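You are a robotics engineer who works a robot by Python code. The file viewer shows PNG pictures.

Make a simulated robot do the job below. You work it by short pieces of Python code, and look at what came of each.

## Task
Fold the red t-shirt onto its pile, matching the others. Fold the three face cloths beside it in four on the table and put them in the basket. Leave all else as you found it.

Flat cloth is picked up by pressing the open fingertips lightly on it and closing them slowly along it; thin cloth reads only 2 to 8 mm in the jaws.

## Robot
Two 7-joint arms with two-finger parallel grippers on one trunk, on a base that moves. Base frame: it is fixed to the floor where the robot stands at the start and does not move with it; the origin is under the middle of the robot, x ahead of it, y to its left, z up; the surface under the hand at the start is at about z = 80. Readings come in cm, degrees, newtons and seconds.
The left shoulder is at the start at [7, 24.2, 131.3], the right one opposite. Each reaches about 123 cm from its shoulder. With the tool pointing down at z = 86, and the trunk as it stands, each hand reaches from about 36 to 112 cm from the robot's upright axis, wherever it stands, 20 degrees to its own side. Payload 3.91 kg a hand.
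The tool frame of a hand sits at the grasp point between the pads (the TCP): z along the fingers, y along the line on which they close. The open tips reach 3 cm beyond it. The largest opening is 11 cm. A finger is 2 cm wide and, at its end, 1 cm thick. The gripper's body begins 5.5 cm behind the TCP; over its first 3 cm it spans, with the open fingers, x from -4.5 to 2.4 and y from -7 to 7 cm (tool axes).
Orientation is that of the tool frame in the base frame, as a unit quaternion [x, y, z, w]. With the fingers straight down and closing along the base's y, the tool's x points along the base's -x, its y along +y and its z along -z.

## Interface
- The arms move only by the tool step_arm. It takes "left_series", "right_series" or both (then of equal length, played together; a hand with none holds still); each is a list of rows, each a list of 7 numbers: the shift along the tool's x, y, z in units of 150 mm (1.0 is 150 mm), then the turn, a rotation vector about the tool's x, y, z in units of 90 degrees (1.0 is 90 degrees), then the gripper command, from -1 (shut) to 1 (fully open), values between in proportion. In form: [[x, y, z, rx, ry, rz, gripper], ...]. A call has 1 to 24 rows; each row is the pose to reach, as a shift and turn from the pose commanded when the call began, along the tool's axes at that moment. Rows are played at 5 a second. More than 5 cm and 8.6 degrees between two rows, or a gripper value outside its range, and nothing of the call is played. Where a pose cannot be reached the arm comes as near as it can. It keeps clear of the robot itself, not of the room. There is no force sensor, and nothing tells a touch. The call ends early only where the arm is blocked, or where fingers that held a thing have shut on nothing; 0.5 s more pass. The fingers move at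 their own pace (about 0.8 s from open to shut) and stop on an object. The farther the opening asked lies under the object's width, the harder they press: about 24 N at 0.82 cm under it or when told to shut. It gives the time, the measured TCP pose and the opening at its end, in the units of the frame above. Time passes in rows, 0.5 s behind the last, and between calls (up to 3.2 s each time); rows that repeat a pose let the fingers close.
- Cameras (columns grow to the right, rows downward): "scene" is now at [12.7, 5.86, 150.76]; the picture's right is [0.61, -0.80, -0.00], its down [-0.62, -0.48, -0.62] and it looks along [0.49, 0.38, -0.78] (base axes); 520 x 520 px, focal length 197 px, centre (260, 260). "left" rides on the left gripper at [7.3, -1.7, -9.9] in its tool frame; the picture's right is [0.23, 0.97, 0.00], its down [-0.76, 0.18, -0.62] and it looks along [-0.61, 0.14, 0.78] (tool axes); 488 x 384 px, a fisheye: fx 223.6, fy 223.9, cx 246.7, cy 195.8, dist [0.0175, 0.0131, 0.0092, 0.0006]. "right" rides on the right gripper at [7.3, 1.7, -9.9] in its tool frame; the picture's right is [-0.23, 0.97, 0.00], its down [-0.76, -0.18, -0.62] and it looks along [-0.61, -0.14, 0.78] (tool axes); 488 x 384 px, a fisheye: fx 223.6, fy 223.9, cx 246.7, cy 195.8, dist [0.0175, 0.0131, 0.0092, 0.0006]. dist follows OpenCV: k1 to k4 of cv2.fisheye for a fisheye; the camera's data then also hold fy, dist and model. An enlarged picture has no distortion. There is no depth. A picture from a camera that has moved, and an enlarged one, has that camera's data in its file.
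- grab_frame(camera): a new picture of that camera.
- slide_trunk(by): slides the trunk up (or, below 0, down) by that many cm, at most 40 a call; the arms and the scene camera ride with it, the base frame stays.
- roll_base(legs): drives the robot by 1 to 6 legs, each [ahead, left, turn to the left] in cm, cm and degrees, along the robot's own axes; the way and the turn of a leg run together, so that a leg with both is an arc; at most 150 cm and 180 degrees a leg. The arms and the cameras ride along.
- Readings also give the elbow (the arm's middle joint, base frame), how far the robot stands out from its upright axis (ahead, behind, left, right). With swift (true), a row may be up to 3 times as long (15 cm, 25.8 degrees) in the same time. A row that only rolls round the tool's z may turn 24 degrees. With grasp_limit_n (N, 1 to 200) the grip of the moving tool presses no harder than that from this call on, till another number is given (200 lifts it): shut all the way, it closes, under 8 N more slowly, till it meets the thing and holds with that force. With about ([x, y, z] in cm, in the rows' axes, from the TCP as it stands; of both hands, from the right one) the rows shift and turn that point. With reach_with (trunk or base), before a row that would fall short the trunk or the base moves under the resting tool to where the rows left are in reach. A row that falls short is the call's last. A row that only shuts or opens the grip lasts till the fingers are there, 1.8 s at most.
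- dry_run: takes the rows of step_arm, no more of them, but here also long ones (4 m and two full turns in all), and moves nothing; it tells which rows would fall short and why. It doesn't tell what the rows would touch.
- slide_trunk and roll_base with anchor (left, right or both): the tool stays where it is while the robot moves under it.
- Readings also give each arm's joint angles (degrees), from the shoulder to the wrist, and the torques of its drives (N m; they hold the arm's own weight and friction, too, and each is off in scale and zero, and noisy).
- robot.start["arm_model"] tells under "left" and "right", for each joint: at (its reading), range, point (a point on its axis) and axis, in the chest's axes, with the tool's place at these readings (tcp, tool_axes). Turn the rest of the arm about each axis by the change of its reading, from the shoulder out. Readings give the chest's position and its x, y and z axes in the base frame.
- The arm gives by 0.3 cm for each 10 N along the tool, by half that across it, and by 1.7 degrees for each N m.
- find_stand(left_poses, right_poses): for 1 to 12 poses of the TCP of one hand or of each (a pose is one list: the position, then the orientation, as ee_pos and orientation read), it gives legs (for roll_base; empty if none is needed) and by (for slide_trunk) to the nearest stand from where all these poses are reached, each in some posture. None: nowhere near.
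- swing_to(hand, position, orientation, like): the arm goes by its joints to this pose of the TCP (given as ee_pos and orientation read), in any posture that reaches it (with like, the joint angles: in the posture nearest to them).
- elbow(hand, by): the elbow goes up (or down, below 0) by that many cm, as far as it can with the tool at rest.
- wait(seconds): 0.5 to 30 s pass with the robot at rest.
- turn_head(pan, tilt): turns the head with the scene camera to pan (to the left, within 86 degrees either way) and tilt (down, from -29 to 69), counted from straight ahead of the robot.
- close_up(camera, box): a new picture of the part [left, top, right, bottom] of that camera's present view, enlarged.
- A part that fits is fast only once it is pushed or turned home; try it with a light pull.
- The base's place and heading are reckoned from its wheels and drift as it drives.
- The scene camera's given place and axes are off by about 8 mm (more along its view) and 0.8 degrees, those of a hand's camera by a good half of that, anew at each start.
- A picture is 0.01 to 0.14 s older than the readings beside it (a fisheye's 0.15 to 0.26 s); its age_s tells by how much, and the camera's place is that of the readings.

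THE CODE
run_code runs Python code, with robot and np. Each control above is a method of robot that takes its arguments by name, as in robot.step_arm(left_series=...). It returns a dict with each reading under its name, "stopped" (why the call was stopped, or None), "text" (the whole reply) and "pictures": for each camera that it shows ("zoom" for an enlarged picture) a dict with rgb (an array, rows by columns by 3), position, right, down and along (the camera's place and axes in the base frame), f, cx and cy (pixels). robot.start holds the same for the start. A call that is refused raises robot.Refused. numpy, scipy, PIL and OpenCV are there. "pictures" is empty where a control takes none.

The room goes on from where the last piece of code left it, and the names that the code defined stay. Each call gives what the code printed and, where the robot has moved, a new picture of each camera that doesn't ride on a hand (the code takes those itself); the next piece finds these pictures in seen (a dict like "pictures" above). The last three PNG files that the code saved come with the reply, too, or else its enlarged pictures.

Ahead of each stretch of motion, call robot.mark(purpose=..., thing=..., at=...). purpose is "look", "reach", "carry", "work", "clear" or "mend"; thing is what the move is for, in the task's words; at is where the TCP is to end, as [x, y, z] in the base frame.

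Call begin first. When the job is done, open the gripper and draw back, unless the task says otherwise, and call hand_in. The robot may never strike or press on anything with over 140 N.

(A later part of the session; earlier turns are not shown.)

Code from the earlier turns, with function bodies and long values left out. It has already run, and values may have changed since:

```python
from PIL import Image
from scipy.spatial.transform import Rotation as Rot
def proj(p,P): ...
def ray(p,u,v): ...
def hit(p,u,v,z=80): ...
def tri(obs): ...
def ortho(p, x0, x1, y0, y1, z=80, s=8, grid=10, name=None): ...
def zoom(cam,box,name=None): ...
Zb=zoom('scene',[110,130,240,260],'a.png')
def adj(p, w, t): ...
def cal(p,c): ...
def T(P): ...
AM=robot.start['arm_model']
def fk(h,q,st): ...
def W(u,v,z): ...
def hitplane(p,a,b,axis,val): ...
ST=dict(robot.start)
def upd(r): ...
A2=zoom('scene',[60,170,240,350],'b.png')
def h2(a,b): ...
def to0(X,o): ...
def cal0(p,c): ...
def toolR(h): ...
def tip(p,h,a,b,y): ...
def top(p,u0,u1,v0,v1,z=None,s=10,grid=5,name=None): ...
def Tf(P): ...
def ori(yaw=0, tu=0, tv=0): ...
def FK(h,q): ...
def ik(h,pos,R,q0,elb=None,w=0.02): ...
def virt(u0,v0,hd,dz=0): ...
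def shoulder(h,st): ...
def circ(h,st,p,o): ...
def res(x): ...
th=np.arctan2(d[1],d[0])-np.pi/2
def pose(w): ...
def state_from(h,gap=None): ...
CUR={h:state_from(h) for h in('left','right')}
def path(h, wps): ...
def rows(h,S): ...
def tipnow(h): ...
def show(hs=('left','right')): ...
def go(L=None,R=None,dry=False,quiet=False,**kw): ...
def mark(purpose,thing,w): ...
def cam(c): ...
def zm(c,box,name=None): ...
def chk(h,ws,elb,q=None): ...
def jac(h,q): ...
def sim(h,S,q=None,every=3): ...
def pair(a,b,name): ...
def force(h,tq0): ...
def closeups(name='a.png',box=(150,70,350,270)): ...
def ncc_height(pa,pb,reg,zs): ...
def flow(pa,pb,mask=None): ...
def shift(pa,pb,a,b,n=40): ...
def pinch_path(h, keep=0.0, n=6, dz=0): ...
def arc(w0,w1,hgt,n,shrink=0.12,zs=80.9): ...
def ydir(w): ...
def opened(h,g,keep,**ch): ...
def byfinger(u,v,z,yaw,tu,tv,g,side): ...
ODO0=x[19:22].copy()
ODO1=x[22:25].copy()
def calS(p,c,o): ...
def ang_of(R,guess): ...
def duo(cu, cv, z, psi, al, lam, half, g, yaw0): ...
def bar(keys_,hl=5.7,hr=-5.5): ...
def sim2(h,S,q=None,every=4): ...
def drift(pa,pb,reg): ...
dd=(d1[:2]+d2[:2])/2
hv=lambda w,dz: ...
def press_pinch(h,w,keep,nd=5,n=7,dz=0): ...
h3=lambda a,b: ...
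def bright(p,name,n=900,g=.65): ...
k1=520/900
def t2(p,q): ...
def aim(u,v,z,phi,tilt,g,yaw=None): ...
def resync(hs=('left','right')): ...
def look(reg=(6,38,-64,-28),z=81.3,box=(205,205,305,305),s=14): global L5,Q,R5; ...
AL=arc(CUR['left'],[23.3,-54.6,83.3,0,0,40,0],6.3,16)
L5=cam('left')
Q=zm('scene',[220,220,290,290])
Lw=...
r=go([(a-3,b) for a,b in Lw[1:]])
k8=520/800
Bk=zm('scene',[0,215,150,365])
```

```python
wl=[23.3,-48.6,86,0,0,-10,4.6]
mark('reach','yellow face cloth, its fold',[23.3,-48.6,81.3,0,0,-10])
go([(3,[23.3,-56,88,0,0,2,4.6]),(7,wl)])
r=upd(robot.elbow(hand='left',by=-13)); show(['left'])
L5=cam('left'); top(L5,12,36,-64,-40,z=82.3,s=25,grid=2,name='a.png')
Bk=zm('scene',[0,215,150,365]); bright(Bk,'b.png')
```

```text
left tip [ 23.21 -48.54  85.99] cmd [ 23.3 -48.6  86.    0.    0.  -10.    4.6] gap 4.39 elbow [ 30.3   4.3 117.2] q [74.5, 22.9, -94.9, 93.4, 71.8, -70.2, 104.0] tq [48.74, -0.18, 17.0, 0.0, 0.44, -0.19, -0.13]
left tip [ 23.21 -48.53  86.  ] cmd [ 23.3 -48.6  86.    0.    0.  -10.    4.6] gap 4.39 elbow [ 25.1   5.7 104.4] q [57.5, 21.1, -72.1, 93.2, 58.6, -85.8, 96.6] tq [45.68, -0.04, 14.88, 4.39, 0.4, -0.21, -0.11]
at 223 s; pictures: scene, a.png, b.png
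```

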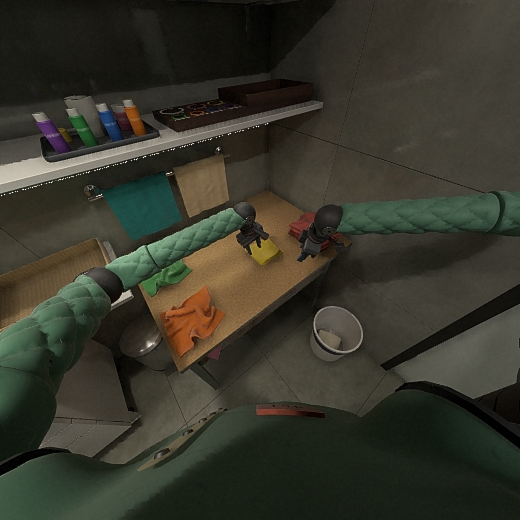

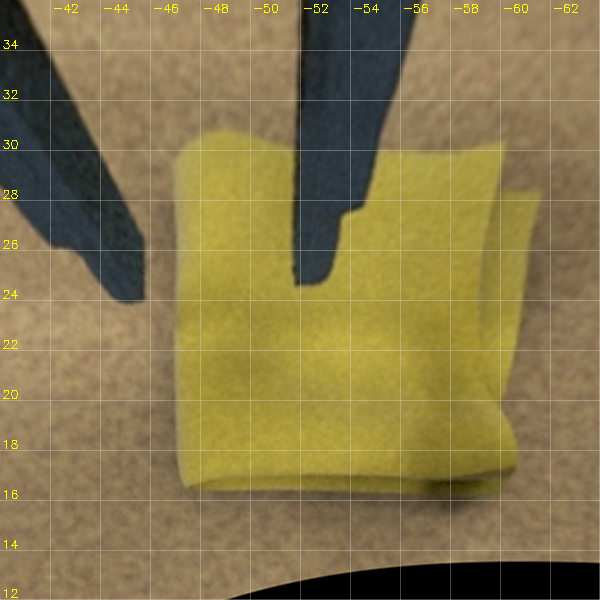

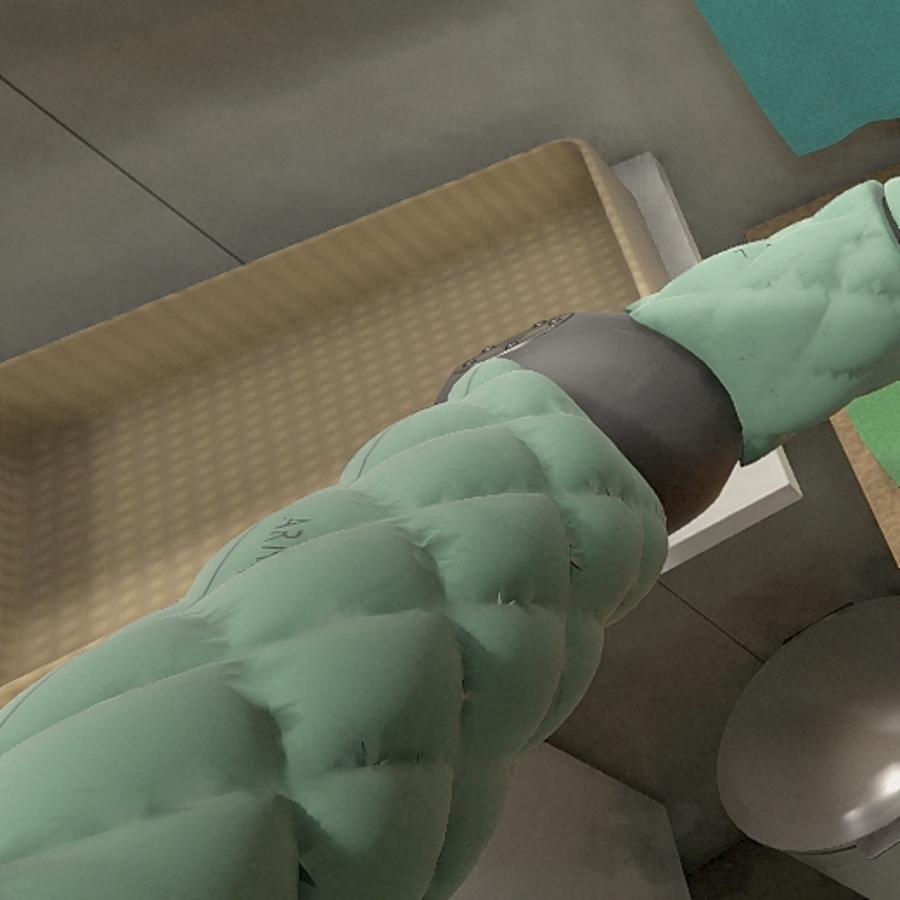

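```python
S=press_pinch('left',[23.4,-48.7,81.3,0,0,-10,4.6],-1,nd=5,n=7,dz=-.15)
go(S)
a=zm('left',(130,60,370,300)); bright(a,'a.png',600)
print(ST['left_finger_gap'])
if ST['left_finger_gap']>0.9:
    mark('carry','yellow face cloth',[53,31,92.5,0,0,-15])
    go([(4,[23.6,-50,87,0,0,-22,0]),(9,[27,-40,97,0,0,-45,0])])
    L5=cam('left'); R5=cam('right'); pair(L5,R5,'b.png'); Q=zm('scene',[190,190,290,290]); bright(Q,'c.png',700)
```

```text
left tip [ 23.37 -50.56  81.77] cmd [ 23.4  -50.77  81.51   0.     0.   -10.     0.  ] gap 1.09 elbow [ 23.7   3.7 102.7] q [55.8, 18.3, -72.9, 87.9, 56.3, -83.2, 94.5] tq [41.86, -2.99, 11.75, 4.03, 0.41, 0.52, -0.09]
1.09
left tip [ 26.93 -40.03  97.01] cmd [ 27. -40.  97.   0.   0. -45.   0.] gap 1.0 elbow [ 24.1  24.6 103. ] q [47.4, 39.3, -57.6, 112.6, 59.4, -58.3, 91.6] tq [38.73, 9.16, 14.75, 4.81, 0.33, 0.5, -0.06]
at 230 s; pictures: scene, a.png, b.png, c.png
```

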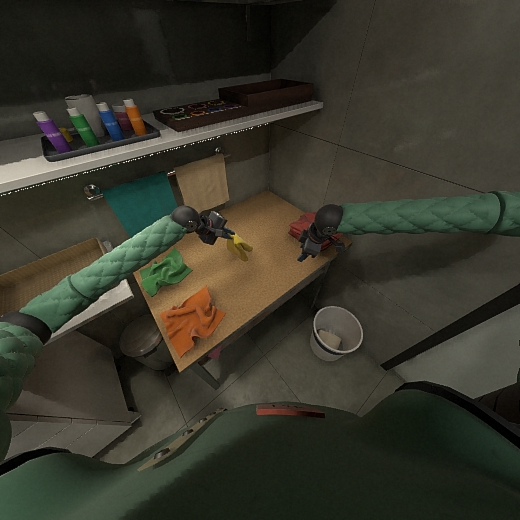

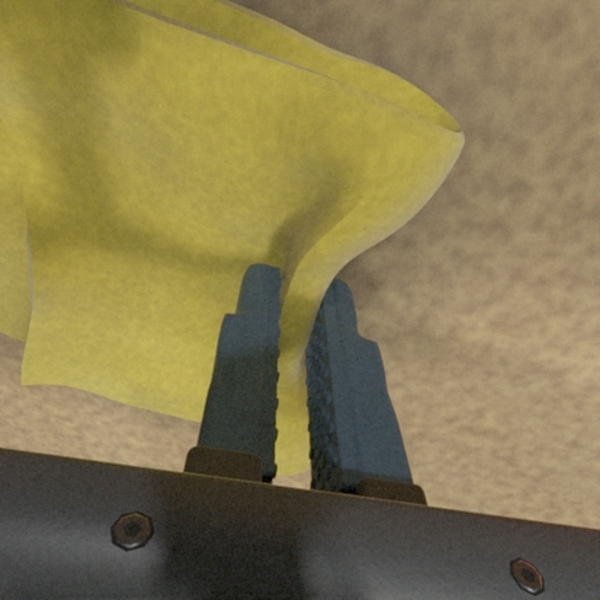

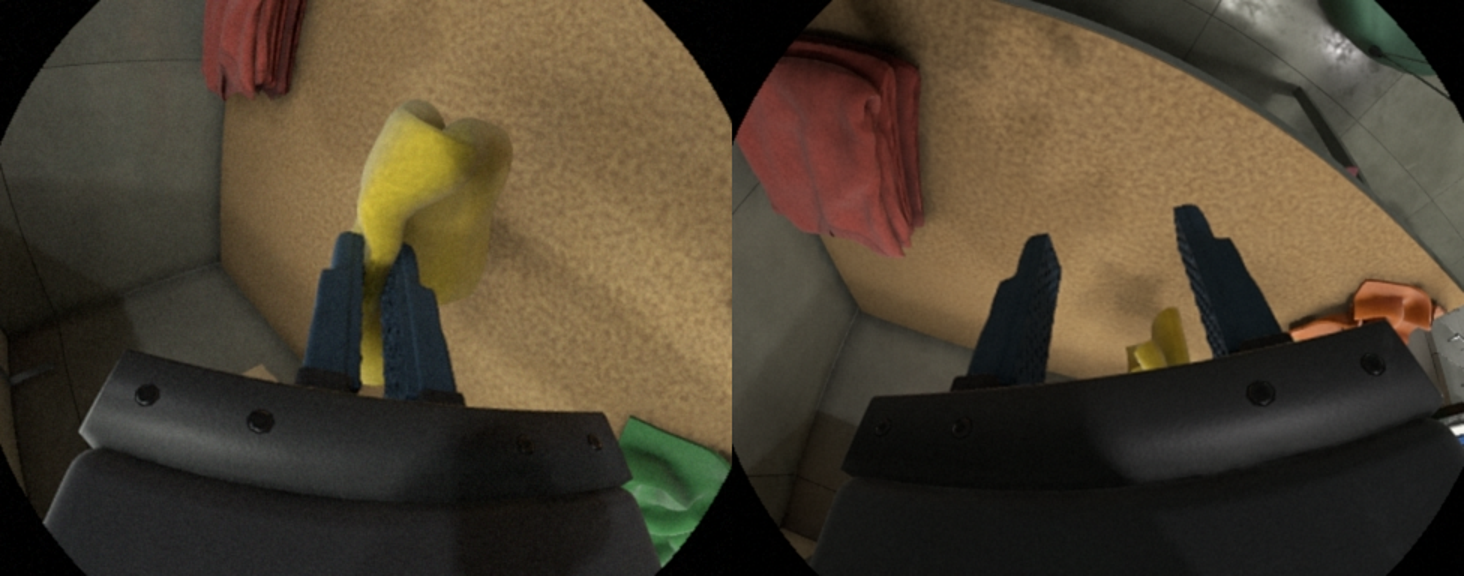

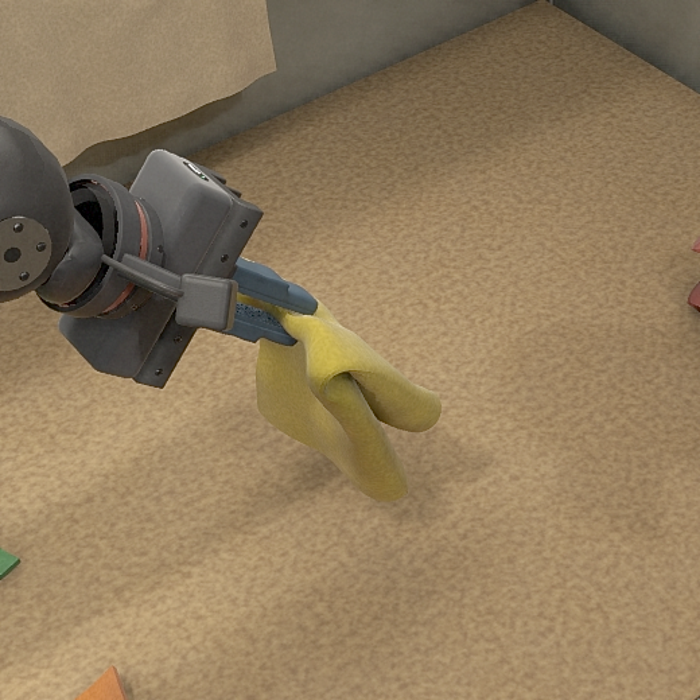

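```python
Bk2=zm('scene',[0,215,160,375]); bright(Bk2,'a.png')
def old(p,o):
    q=calS(p,'scene',o); q['position']=q['position']+(W(dd[0],dd[1],0)-W(0,0,0)); return q
a2=old(A2,ODO1); zb=old(Zb,ODO0)
for n,o in dict(BR=[(a2,313,84),(zb,399,119),(Bk,575*k1,139*k1)],floorBR=[(a2,303,116),(Bk,590*k1,207*k1)],floorBL=[(a2,128,128),(zb,192,137),(Bk,45*k1,432*k1)],boardBR=[(a2,340,98),(zb,433,146),(Bk,651*k1,152*k1)],boardFR=[(a2,305,241),(Bk,792*k1,495*k1)]).items():
    X,e=tri(o); print(n,T(X),e)
Image.fromarray(np.hstack([top(a2,28,70,-4,44,z=97,s=12,grid=2),top(Bk2,28,70,-4,44,z=97,s=12,grid=2)])).save('b.png')
Image.fromarray(np.hstack([top(a2,28,70,-4,44,z=91,s=12,grid=2),top(Bk2,28,70,-4,44,z=91,s=12,grid=2)])).save('c.png')
```

```text
BR [64.1  4.2 96.1] [array([-1.1, -1. ]), array([0.2, 2. ]), array([ 0.5, -1. ])]
floorBR [57.4  5.2 94.4] [array([-0.3, -2.9]), array([2.2, 3.9])]
floorBL [54.  31.9 96.4] [array([-2.5,  0.4]), array([ 2.3, -5.2]), array([5.8, 5.9])]
boardBR [68.2  1.6 90.4] [array([-0.1, -0.8]), array([-0.4,  1.8]), array([-0.2, -0.8])]
boardFR [31.4  2.3 88.6] [array([-0.1,  1.1]), array([-0.6, -1.5])]
at 230 s; pictures: a.png, b.png, c.png
```

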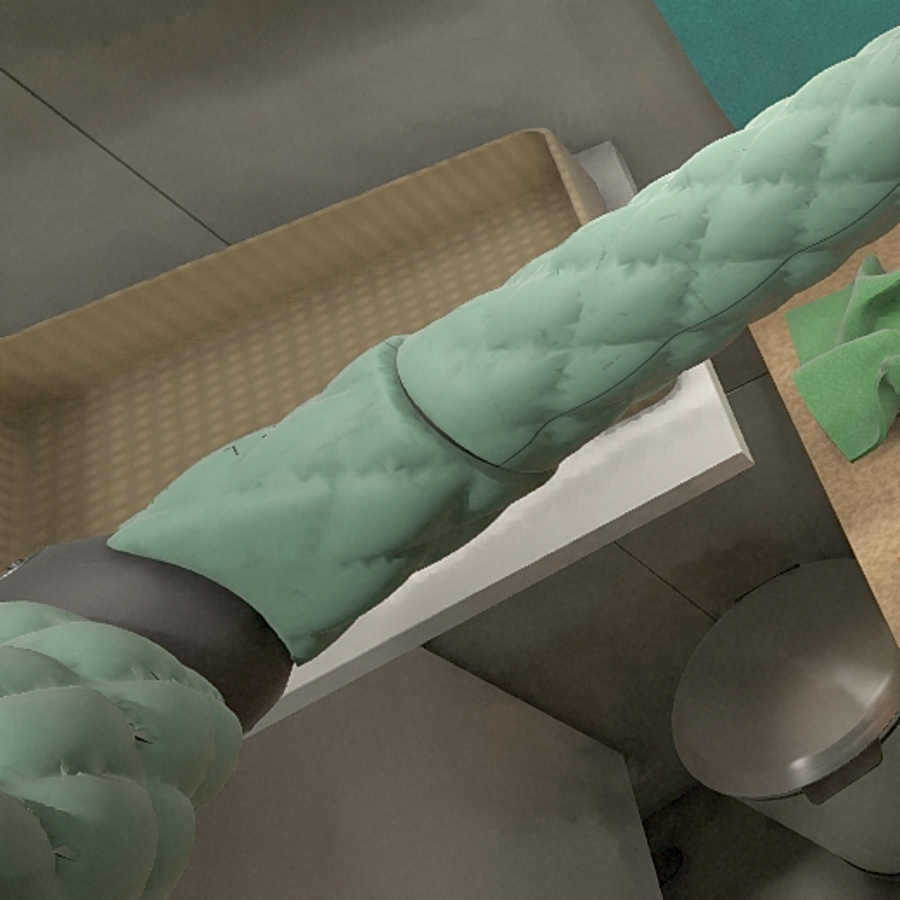

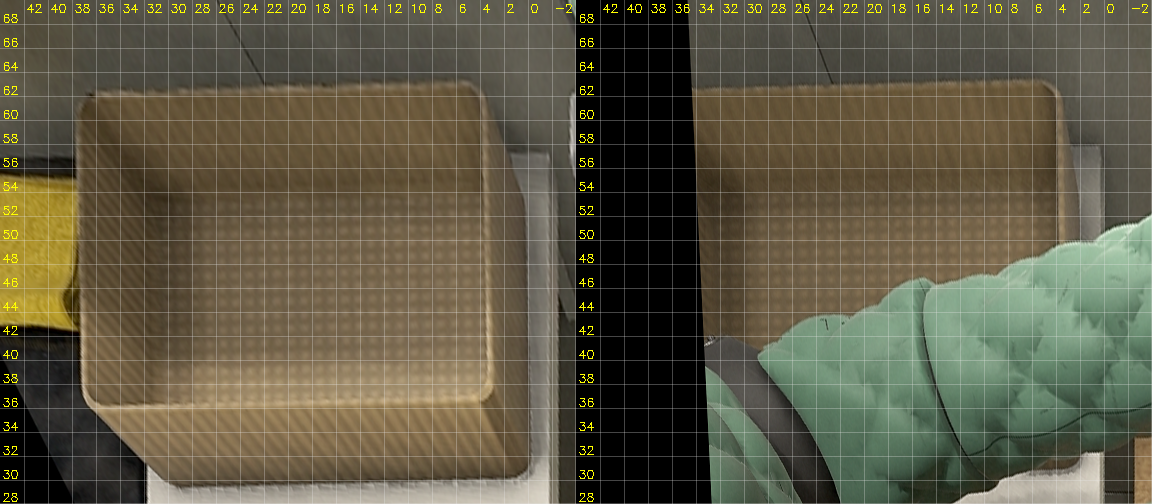

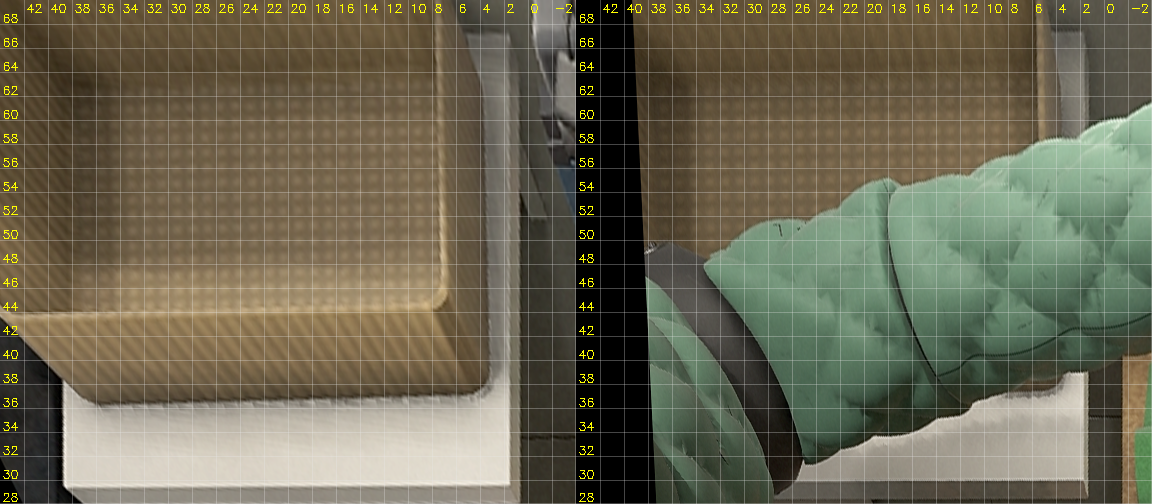

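```python
import inspect
print(CUR)
p=cam('scene')
from PIL import Image
Image.fromarray(p['rgb']).resize((1040,1040),Image.LANCZOS).save('a.png')
```

```text
{'left': array([ 27., -40.,  97.,   0.,   0., -45.,   0.]), 'right': array([  3., -56.,  95.,  35.,  20.,   0.,   5.])}
at 230 s; pictures: a.png
```

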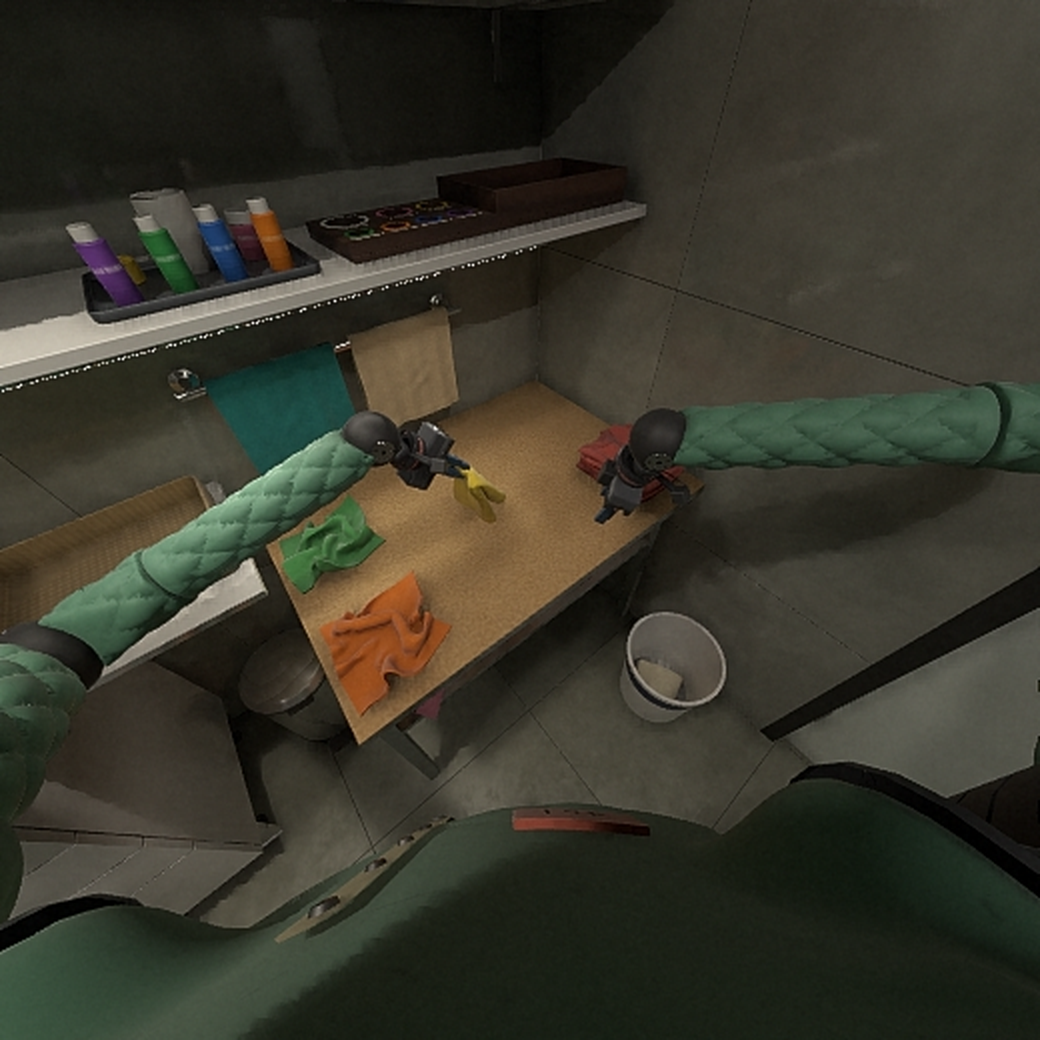

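```python
wps=[(7,[42,-18,107.5,0,0,-55,0]),(12,[49,2,108.3,0,0,-58,0]),(17,[50,16,106.5,0,0,-58,0]),(21,[50,20,101,0,0,-50,0]),(25,[50,26,96,0,0,-35,0]),(29,[50,31,92.8,0,0,-18,0])]
S=path('left',wps)
go(S,dry=True)
sim2('left',S,every=2)
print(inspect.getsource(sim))
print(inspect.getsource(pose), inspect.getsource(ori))
z=zm('scene',[205,205,275,275],'a.png')
Lp=cam('left'); bright(Lp,'b.png',900) if False else Image.fromarray(Lp['rgb']).resize((976,768),Image.BICUBIC).save('b.png')
```

```text
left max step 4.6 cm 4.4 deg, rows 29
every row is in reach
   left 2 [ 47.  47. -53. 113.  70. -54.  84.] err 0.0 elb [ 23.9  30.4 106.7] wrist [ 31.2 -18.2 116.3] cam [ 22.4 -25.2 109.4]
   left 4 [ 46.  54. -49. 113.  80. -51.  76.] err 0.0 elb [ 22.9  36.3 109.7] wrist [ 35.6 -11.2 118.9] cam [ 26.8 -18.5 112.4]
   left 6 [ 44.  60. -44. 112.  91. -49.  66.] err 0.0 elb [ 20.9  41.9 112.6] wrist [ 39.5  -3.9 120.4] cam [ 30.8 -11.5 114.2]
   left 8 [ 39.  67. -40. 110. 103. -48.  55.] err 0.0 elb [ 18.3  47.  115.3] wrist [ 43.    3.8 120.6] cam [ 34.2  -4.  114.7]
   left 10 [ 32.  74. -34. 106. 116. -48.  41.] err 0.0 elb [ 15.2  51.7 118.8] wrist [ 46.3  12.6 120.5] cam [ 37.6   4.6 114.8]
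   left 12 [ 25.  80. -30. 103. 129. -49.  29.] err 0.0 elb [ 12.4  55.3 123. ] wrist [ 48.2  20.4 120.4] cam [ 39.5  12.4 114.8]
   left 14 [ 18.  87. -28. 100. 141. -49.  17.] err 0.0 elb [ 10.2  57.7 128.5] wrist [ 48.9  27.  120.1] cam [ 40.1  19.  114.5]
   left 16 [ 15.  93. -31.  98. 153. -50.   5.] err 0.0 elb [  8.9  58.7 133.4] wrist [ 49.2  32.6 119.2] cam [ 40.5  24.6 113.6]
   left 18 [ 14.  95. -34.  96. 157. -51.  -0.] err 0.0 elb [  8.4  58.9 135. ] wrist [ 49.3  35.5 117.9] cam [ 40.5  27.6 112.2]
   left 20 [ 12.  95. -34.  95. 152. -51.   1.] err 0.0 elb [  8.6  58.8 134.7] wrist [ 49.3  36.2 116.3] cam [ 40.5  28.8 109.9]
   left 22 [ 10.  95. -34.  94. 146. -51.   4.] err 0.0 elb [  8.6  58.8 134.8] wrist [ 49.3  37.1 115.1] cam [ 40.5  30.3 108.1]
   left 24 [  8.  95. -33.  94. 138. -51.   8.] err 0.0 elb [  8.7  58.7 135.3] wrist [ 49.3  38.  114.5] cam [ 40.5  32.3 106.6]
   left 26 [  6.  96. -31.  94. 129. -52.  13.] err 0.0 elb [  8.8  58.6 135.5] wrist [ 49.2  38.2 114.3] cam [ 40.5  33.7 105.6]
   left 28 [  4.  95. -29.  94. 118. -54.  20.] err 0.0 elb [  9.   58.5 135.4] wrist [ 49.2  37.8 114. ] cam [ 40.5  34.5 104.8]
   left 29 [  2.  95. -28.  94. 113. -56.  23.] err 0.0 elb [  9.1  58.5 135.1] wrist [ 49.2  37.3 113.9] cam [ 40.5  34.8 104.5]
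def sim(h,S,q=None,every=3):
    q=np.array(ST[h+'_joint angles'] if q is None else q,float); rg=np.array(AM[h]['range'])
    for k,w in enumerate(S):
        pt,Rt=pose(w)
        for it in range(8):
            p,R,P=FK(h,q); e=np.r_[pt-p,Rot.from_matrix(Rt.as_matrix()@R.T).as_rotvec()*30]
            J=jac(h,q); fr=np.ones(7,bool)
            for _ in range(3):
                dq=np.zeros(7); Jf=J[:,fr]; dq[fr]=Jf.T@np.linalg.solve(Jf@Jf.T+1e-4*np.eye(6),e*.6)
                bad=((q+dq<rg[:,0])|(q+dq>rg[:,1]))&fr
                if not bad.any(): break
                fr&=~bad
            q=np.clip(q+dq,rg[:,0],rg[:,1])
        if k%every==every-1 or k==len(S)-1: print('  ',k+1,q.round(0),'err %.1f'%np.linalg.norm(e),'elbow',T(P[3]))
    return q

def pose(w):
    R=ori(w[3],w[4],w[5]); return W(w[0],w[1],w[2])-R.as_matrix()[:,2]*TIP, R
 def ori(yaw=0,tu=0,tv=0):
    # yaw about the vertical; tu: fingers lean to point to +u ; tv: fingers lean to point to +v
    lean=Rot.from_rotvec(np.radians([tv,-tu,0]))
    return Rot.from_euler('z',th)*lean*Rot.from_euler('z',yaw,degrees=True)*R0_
at 230 s; pictures: scene, a.png, b.png
```

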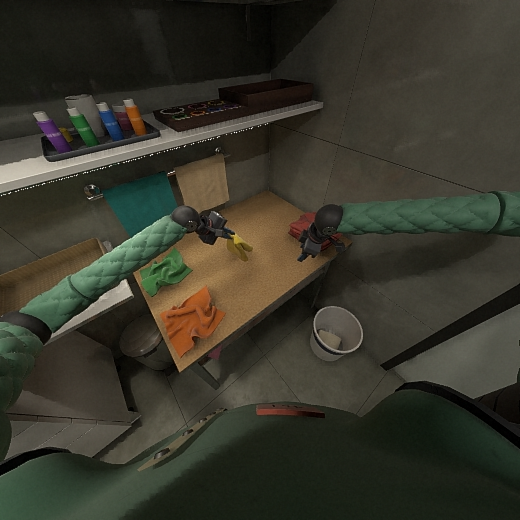

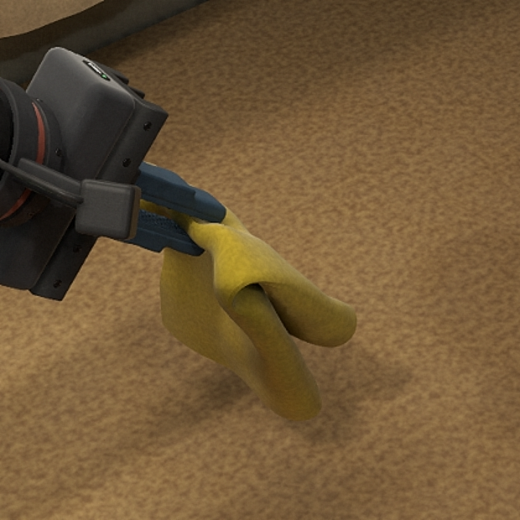

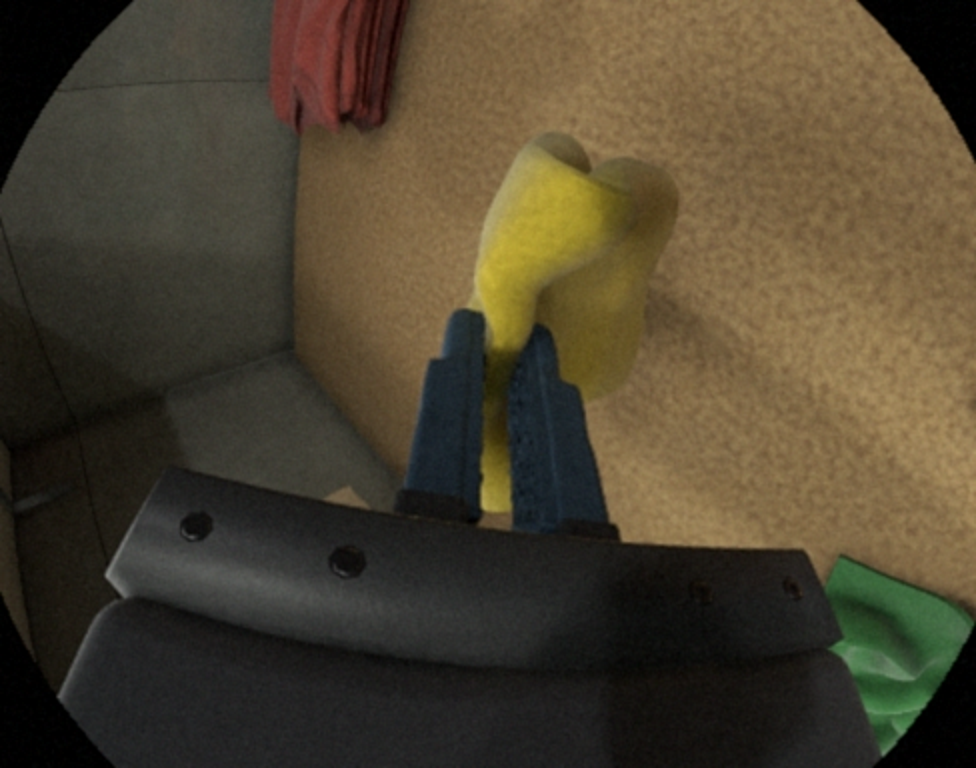

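```python
print(AM['left']['range'])
def W6(u,v,z,yaw,tilt,g):
    # fingers lean away from the +y finger side (packet trails there)
    ph=np.radians(yaw-90); return [u,v,z,yaw,tilt*np.cos(ph),tilt*np.sin(ph),g]
wps=[(7,W6(38,-18,106,35,52,0)),(13,W6(48,6,108,70,58,0)),(19,W6(53,27.5,106.5,90,58,0)),(22,W6(52,28,101,90,50,0)),(26,W6(48,28,96,90,35,0)),(30,W6(44.5,28,92.8,90,18,0))]
S=path('left',wps)
go(S,dry=True)
sim2('left',S,every=2)
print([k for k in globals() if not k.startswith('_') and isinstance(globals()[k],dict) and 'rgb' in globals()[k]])
```

```text
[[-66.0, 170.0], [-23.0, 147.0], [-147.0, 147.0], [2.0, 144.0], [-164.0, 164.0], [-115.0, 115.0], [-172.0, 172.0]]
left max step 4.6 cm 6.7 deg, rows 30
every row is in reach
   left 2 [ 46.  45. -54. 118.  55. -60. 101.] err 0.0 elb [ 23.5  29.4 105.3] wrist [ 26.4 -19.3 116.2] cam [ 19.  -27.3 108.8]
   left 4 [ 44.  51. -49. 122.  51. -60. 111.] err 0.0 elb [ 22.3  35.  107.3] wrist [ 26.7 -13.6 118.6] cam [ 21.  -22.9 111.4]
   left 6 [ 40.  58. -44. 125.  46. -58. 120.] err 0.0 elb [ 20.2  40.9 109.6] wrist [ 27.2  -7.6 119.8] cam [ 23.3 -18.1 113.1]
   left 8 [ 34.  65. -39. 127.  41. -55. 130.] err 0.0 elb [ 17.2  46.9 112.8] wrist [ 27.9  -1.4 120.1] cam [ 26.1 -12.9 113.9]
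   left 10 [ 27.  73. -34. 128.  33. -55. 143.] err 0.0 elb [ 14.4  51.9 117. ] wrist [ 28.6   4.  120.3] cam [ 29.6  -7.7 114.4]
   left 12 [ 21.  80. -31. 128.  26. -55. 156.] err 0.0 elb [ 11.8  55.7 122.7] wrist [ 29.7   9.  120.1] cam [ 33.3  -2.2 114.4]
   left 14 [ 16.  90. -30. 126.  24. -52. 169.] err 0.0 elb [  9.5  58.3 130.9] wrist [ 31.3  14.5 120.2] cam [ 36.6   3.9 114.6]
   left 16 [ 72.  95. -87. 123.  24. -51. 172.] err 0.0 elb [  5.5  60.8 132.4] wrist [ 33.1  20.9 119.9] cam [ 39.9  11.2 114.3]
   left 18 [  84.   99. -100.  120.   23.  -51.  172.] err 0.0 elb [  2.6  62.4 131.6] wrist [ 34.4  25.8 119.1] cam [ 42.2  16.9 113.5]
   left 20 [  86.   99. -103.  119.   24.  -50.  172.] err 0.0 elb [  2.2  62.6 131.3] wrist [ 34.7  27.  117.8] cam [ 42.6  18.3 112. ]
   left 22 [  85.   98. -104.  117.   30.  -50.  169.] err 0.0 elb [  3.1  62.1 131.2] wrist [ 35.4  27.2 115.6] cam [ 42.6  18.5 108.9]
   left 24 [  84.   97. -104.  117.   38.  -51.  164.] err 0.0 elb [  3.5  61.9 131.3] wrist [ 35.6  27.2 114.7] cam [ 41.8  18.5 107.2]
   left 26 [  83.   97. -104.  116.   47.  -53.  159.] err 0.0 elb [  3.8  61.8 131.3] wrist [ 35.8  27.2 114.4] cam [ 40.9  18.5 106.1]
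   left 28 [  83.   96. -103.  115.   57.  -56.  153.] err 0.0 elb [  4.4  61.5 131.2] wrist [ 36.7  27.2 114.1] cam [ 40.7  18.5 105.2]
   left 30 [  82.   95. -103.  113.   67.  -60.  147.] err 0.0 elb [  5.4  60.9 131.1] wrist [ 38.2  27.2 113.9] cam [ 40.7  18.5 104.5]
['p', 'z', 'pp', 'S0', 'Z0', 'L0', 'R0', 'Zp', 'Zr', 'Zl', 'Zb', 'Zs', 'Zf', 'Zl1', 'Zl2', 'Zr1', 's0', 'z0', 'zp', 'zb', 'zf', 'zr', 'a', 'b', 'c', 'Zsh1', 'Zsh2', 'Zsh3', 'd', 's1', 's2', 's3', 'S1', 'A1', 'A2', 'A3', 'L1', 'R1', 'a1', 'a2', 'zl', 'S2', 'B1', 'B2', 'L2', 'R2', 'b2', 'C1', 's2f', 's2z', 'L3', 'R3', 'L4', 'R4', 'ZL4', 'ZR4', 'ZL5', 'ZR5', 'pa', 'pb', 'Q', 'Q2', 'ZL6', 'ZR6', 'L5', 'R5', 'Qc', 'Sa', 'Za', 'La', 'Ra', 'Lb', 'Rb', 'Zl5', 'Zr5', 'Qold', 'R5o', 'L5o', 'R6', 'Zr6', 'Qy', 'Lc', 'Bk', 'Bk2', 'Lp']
at 230 s; pictures: scene
```

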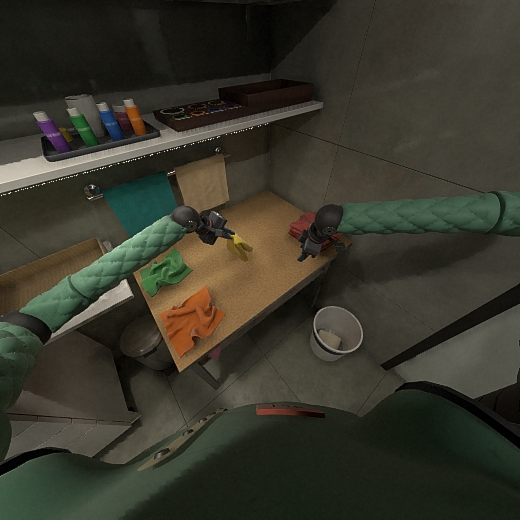

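```python
for k in ['S0','s0','s1','s2','s3','S1','S2','Sa','Bk','Bk2','Zb','zb']:
    p=globals()[k]; print(k,p['rgb'].shape,round(p['f'],0),T(np.array(p['position'])),(np.degrees(np.arctan2(p['along'][1],p['along'][0])-th)).round(0),np.degrees(np.arcsin(p['along'][2])).round(0))
ims=[np.clip(255*(globals()[k]['rgb']/255.)**.6,0,255).astype(np.uint8) for k in ['S0','s0','s1','s2']]
Image.fromarray(np.vstack([np.hstack(ims[:2]),np.hstack(ims[2:])])).save('a.png')
print('head',{k:v for k,v in ST.items() if 'head' in k or 'pan' in k})
print(list(ST.keys()))
```

```text
S0 (520, 520, 3) 197.0 [-42.7 -53.4 150.8] 14.0 -52.0
s0 (520, 520, 3) 197.0 [-42.2 -53.  150.1] 15.0 -52.0
s1 (520, 520, 3) 731.0 [-42.2 -53.  150.1] 15.0 -52.0
s2 (520, 520, 3) 731.0 [-42.2 -53.  150.1] 15.0 -52.0
s3 (520, 520, 3) 640.0 [-42.9 -54.5 150.7] 16.0 -52.0
S1 (520, 520, 3) 197.0 [-32.3 -30.4 151.2] -8.0 -48.0
S2 (520, 520, 3) 197.0 [-27.3 -21.4 151.2] -39.0 -48.0
Sa (520, 520, 3) 197.0 [-27.3 -22.3 151.2] -38.0 -49.0
Bk (520, 520, 3) 682.0 [-27.9 -11.8 151.1] -38.0 -49.0
Bk2 (520, 520, 3) 640.0 [-27.8 -11.6 151. ] -38.0 -49.0
Zb (520, 520, 3) 787.0 [-42.7 -53.4 150.8] 14.0 -52.0
zb (520, 520, 3) 787.0 [-42.8 -54.6 150.7] 16.0 -52.0
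head {'robot x, y, heading': [-4.33, 53.9, -8.1], 'head pan, tilt': [-8.0, 48.0]}
['stopped', 'text', 'clock', 'left_ee_pos', 'left_orientation', 'left_finger_gap', 'left_joint angles', 'left_joint torques', 'left_elbow', 'right_ee_pos', 'right_orientation', 'right_finger_gap', 'right_joint angles', 'right_joint torques', 'right_elbow', 'trunk travel left (down, up)', 'robot x, y, heading', 'stands out', 'chest position', 'chest axes', 'head pan, tilt', 'pictures', 'arm_model', "left joints allow a turn about the tool's z of", "right joints allow a turn about the tool's z of", 'stopped in row 20 (left hand)', 'stopped in row 5 (left hand)']
at 230 s; pictures: a.png
```

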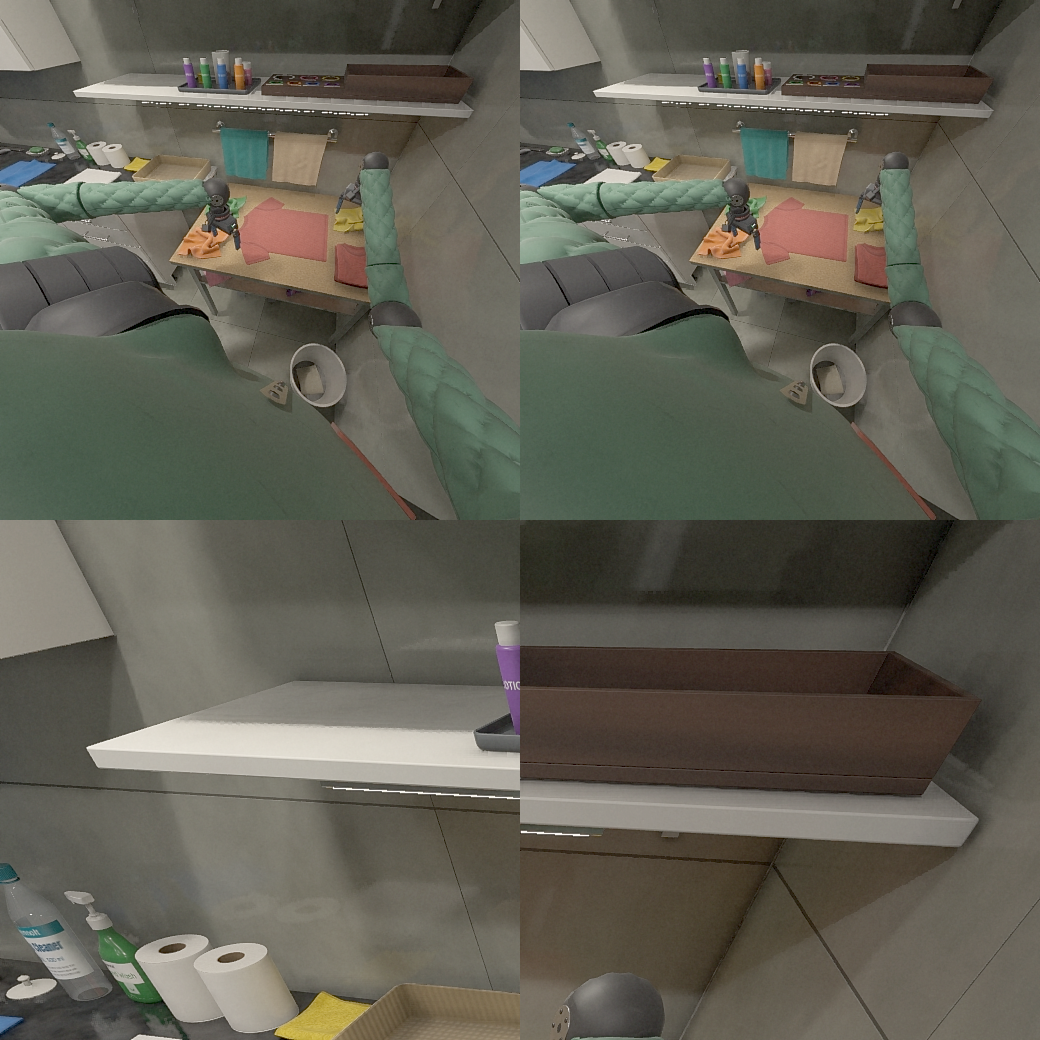

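```python
import io,contextlib
def qstep(h,q,w):
    with contextlib.redirect_stdout(io.StringIO()): return sim(h,[w],q)
def boxd(P,lo,hi): return np.linalg.norm(np.maximum(0,np.maximum(np.array(lo)-P,P-np.array(hi))),axis=-1)
OBS={'shelf':((32.6,-95,130),(70,40,133.5)),'basket':((36.3,3,80),(63,37.7,97)),'board':((30,1.5,80),(68,40,90.3)),'counter':((6,40,0),(70,200,90.5)),'wall':((-200,-200,0),(200,-95,300))}
def clr(h,q):
    p,R,P=FK(h,q); a,b,c=[np.array(Tf(P[i]),float) for i in(1,3,5)]
    t=np.linspace(0,1,30)[:,None]; X=np.vstack([a+(b-a)*t,b+(c-b)*t])
    return {k:round(float(boxd(X,*v).min()),1) for k,v in OBS.items()}
def qelbow(h,q,by):
    q=np.array(q,float); p0,R0,P=FK(h,q); z1=P[3][2]+by
    for it in range(400):
        J=jac(h,q); n=np.linalg.svd(J)[2][-1]; z=FK(h,q)[2][3][2]; dz=(FK(h,q+n*.1)[2][3][2]-z)/.1
        if abs(z-z1)<.1: break
        q=q+n*np.clip((z1-z)/dz,-1,1)
        p,R,P=FK(h,q); e=np.r_[p0-p,Rot.from_matrix(R0@R.T).as_rotvec()*30]; q=q+np.linalg.pinv(jac(h,q))@e
    return q
def chk(h,S,q=None,every=4):
    q=np.array(ST[h+'_joint angles'] if q is None else q,float); best={}
    for k,w in enumerate(S):
        q=qstep(h,q,w); c=clr(h,q)
        for n in c:
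            if n not in best or c[n]<best[n][0]: best[n]=(c[n],k+1)
        if (k+1)%every==0 or k==len(S)-1:
            p,R,P=FK(h,q); print('  ',h,k+1,q.round(0),'err %.1f'%np.linalg.norm(p-pose(w)[0]),'elb',T(P[3]),'wr',T(P[5]))
    print('  clearance (axis to thing, row):',best); return q
wps=[(7,[40,-18,106.5,0,0,-55,0]),(12,[47,1,107,0,0,-58,0]),(17,[49,16,106,0,0,-58,0]),(21,[49,20,101,0,0,-50,0]),(25,[49,26,96,0,0,-35,0]),(29,[49,31,92.8,0,0,-18,0])]
S=path('left',wps)
for by in (0,-5,-9):
    print(by); q=qelbow('left',ST['left_joint angles'],by); print(q.round(0),clr('left',q)); chk('left',S,q,every=6)
```

```text
0
[ 47.  39. -58. 113.  59. -58.  92.] {'shelf': 18.4, 'basket': 14.0, 'board': 14.5, 'counter': 20.6, 'wall': 69.9}
   left 6 [ 42.  61. -45. 114.  89. -48.  68.] err 0.0 elb [ 20.4  42.6 112.6] wr [ 37.6  -3.9 119.5]
   left 12 [ 24.  81. -31. 105. 129. -46.  29.] err 0.0 elb [ 12.1  55.7 123.6] wr [ 46.2  19.4 119.1]
   left 18 [ 14.  96. -36.  97. 159. -50.  -2.] err 0.0 elb [  8.1  59.  136.1] wr [ 48.3  35.5 117.6]
   left 24 [  8.  97. -34.  95. 140. -50.   6.] err 0.0 elb [  8.4  58.7 136.7] wr [ 48.3  38.  114.5]
   left 29 [ -1.  98. -27.  95. 115. -53.  23.] err 0.0 elb [  9.2  58.2 137.3] wr [ 48.2  37.3 113.9]
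  clearance (axis to thing, row): {'shelf': (6.0, 15), 'basket': (14.8, 1), 'board': (15.9, 1), 'counter': (18.5, 2), 'wall': (73.6, 1)}
-5
[ 41.  35. -48. 113.  57. -65.  87.] {'shelf': 18.4, 'basket': 15.2, 'board': 12.3, 'counter': 19.2, 'wall': 69.9}
   left 6 [ 34.  56. -32. 114.  85. -55.  68.] err 0.0 elb [ 18.7  40.7 106.7] wr [ 37.6  -3.9 119.5]
   left 12 [ 11.  73. -11. 105. 118. -53.  35.] err 0.0 elb [ 10.8  54.7 116.4] wr [ 46.2  19.4 119.1]
   left 18 [-21.  74.  20.  97. 128. -63.  20.] err 0.0 elb [  4.4  59.6 117.9] wr [ 48.2  35.5 117.6]
   left 24 [-30.  77.  23.  95. 115. -66.  21.] err 0.0 elb [  4.   60.5 121. ] wr [ 48.2  38.  114.5]
   left 29 [-38.  82.  25.  95.  99. -69.  28.] err 0.0 elb [  5.2  60.5 124.7] wr [ 48.2  37.3 113.9]
  clearance (axis to thing, row): {'shelf': (10.4, 7), 'basket': (15.0, 1), 'board': (13.1, 1), 'counter': (14.3, 4), 'wall': (73.6, 1)}
-9
[ 36.  31. -41. 113.  55. -70.  83.] {'shelf': 18.4, 'basket': 16.2, 'board': 13.0, 'counter': 19.7, 'wall': 69.9}
   left 6 [ 28.  49. -23. 114.  81. -63.  67.] err 0.0 elb [ 16.7  37.8 101.2] wr [ 37.6  -3.9 119.5]
   left 12 [  8.  62.   1. 105. 107. -64.  41.] err 0.0 elb [  9.5  51.2 107.3] wr [ 46.2  19.4 119.1]
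   left 18 [ -9.  63.  21.  97. 115. -74.  27.] err 0.0 elb [  3.5  56.  108.2] wr [ 48.2  35.5 117.6]
   left 24 [-17.  68.  21.  95. 105. -76.  25.] err 0.0 elb [  2.6  58.5 112.4] wr [ 48.2  38.  114.5]
   left 29 [-24.  75.  19.  95.  92. -77.  29.] err 0.0 elb [  3.8  60.  118.5] wr [ 48.2  37.3 113.9]
  clearance (axis to thing, row): {'shelf': (10.4, 7), 'basket': (15.1, 2), 'board': (13.0, 1), 'counter': (10.8, 5), 'wall': (73.6, 1)}
at 230 s; pictures: none, as the robot has not moved
```

```python
mark('carry','yellow face cloth',[49,31,92.8,0,0,-18,0])
upd(robot.elbow(hand='left',by=-7)); show(['left'])
wps=[(7,[40,-18,107,0,0,-56,0]),(12,[47,1,108.3,0,0,-60,0]),(18,[49.5,19,106,0,0,-58,0])]
S=path('left',wps)
chk('left',S,every=6)
r=go(S)
Lp=cam('left'); Image.fromarray(np.clip(255*(Lp['rgb']/255.)**.75,0,255).astype(np.uint8)).resize((976,768),Image.BICUBIC).save('a.png')
Bk3=zm('scene',[0,215,130,345]); bright(Bk3,'b.png',800)
```

```text
left tip [ 26.95 -39.94  97.01] cmd [ 27. -40.  97.   0.   0. -45.   0.] gap 1.0 elbow [19.6 22.5 96.4] q [38.2, 33.5, -45.2, 112.6, 56.2, -66.7, 85.5] tq [37.48, 9.45, 12.75, 6.47, 0.49, 0.68, -0.07]
   left 6 [ 31.  53. -28. 114.  84. -58.  67.] err 0.0 elb [ 17.7  39.7 104.4] wr [ 37.6  -3.7 119.5]
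   left 12 [  8.  68.  -3. 105. 115. -58.  37.] err 0.0 elb [ 10.   53.4 112. ] wr [ 46.2  19.8 119.8]
   left 18 [-15.  68.  22.  96. 122. -71.  23.] err 0.0 elb [  3.5  58.1 112.7] wr [ 48.7  37.4 118.1]
  clearance (axis to thing, row): {'shelf': (10.2, 7), 'basket': (15.2, 1), 'board': (12.9, 1), 'counter': (12.8, 4), 'wall': (73.6, 1)}
left tip [ 49.39  19.04 106.02] cmd [ 49.5  19.  106.    0.    0.  -58.    0. ] gap 0.99 elbow [  3.9  58.7 111.8] q [-14.0, 67.8, 21.5, 97.0, 120.7, -70.4, 24.0] tq [16.07, 43.6, 16.5, 1.86, 1.31, 0.08, -0.11]
at 239 s; pictures: scene, a.png, b.png
```

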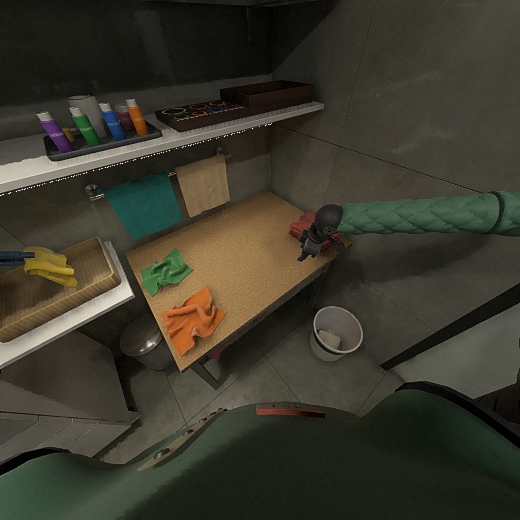

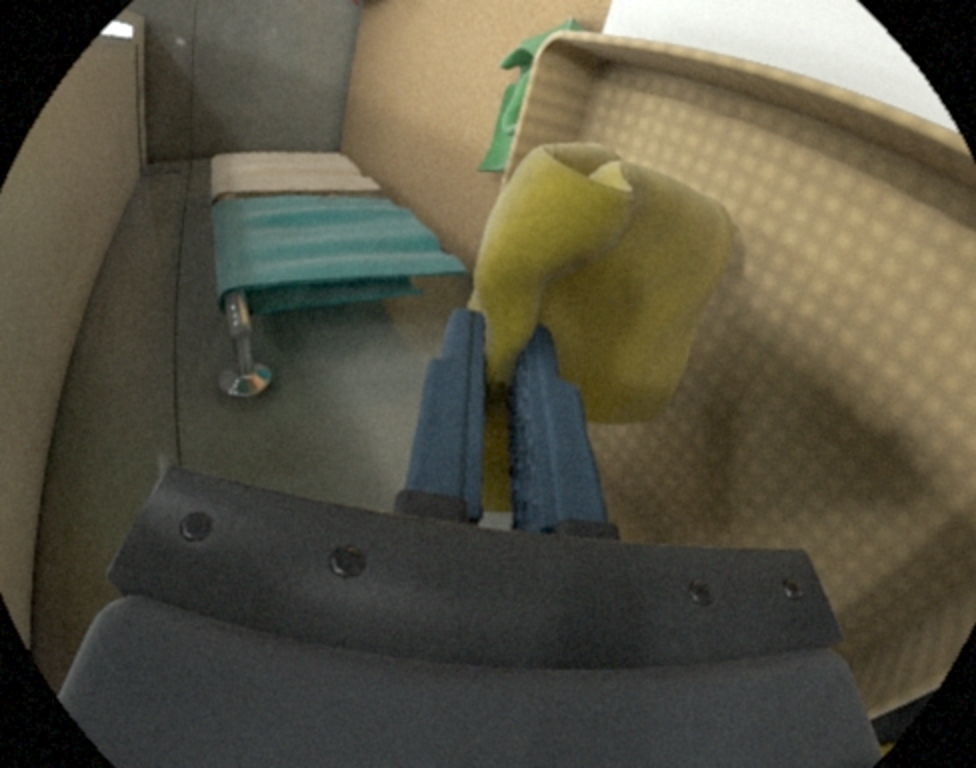

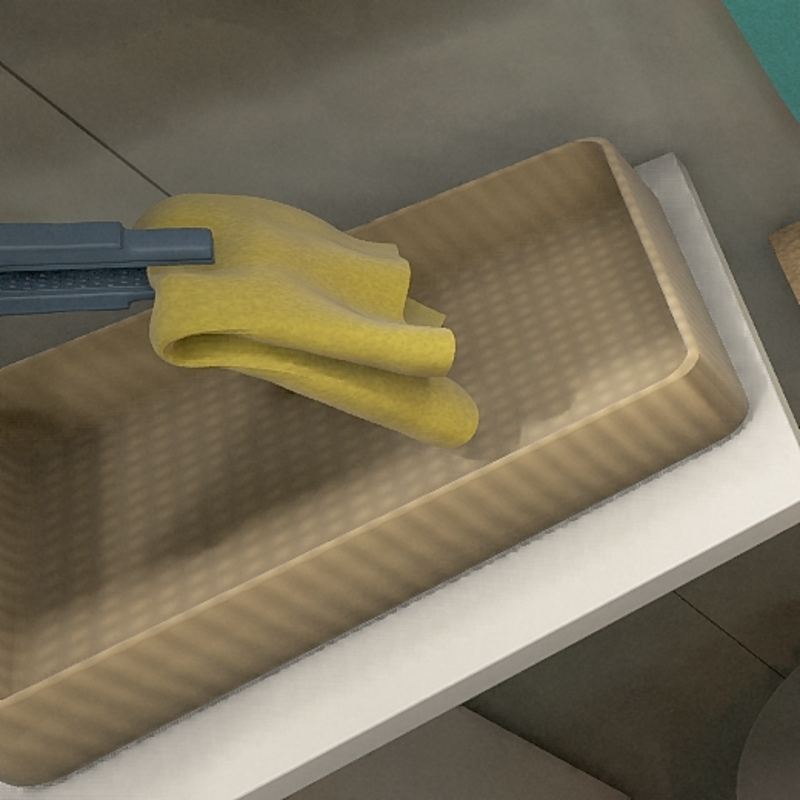

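```python
print('near right rim',tri([(Lp,549/2,40/2),(Bk3,693*k8,365*k8)]))
for nm,p,x,y,zz in [('rim NR',Bk3,693*k8,365*k8,97),('rim FR',Bk3,603*k8,143*k8,97),('rim near left',Bk3,2*k8,703*k8,97),('base NR',Bk3,745*k8,425*k8,90.3),('base NL',Bk3,30*k8,785*k8,90.3),('L floor NR',Lp,603/2,62/2,91),('L rim near',Lp,900/2,115/2,97),('L rim left',Lp,875/2,722/2,97),('L rim left2',Lp,940/2,688/2,97)]:
    print(nm,hit(p,x,y,zz))
Image.fromarray(np.hstack([top(Lp,30,70,-2,44,z=97,s=14,grid=2),top(Lp,30,70,-2,44,z=91,s=14,grid=2)])).save('a.png')
Image.fromarray(np.hstack([top(Bk3,30,70,-2,44,z=97,s=14,grid=2),top(Bk3,30,70,-2,44,z=91,s=14,grid=2)])).save('b.png')
```

```text
near right rim (array([64.73291626, 90.13443035, 96.12089556]), [array([-1.1,  0.4]), array([-0.1,  1.7])])
rim NR [64.05205444 89.52786312 97.        ]
rim FR [86.39845338 99.29822105 97.        ]
rim near left [ 51.56959681 116.54911685  97.        ]
base NR [64.79560778 90.28927433 90.3       ]
base NL [ 51.33951611 120.92965045  90.3       ]
L floor NR [64.64290401 89.99954995 91.        ]
L rim near [ 56.19077892 108.6361455   97.        ]
L rim left [ 67.26757406 129.04302074  97.        ]
L rim left2 [ 64.14442773 127.50818435  97.        ]
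at 239 s; pictures: a.png, b.png
```

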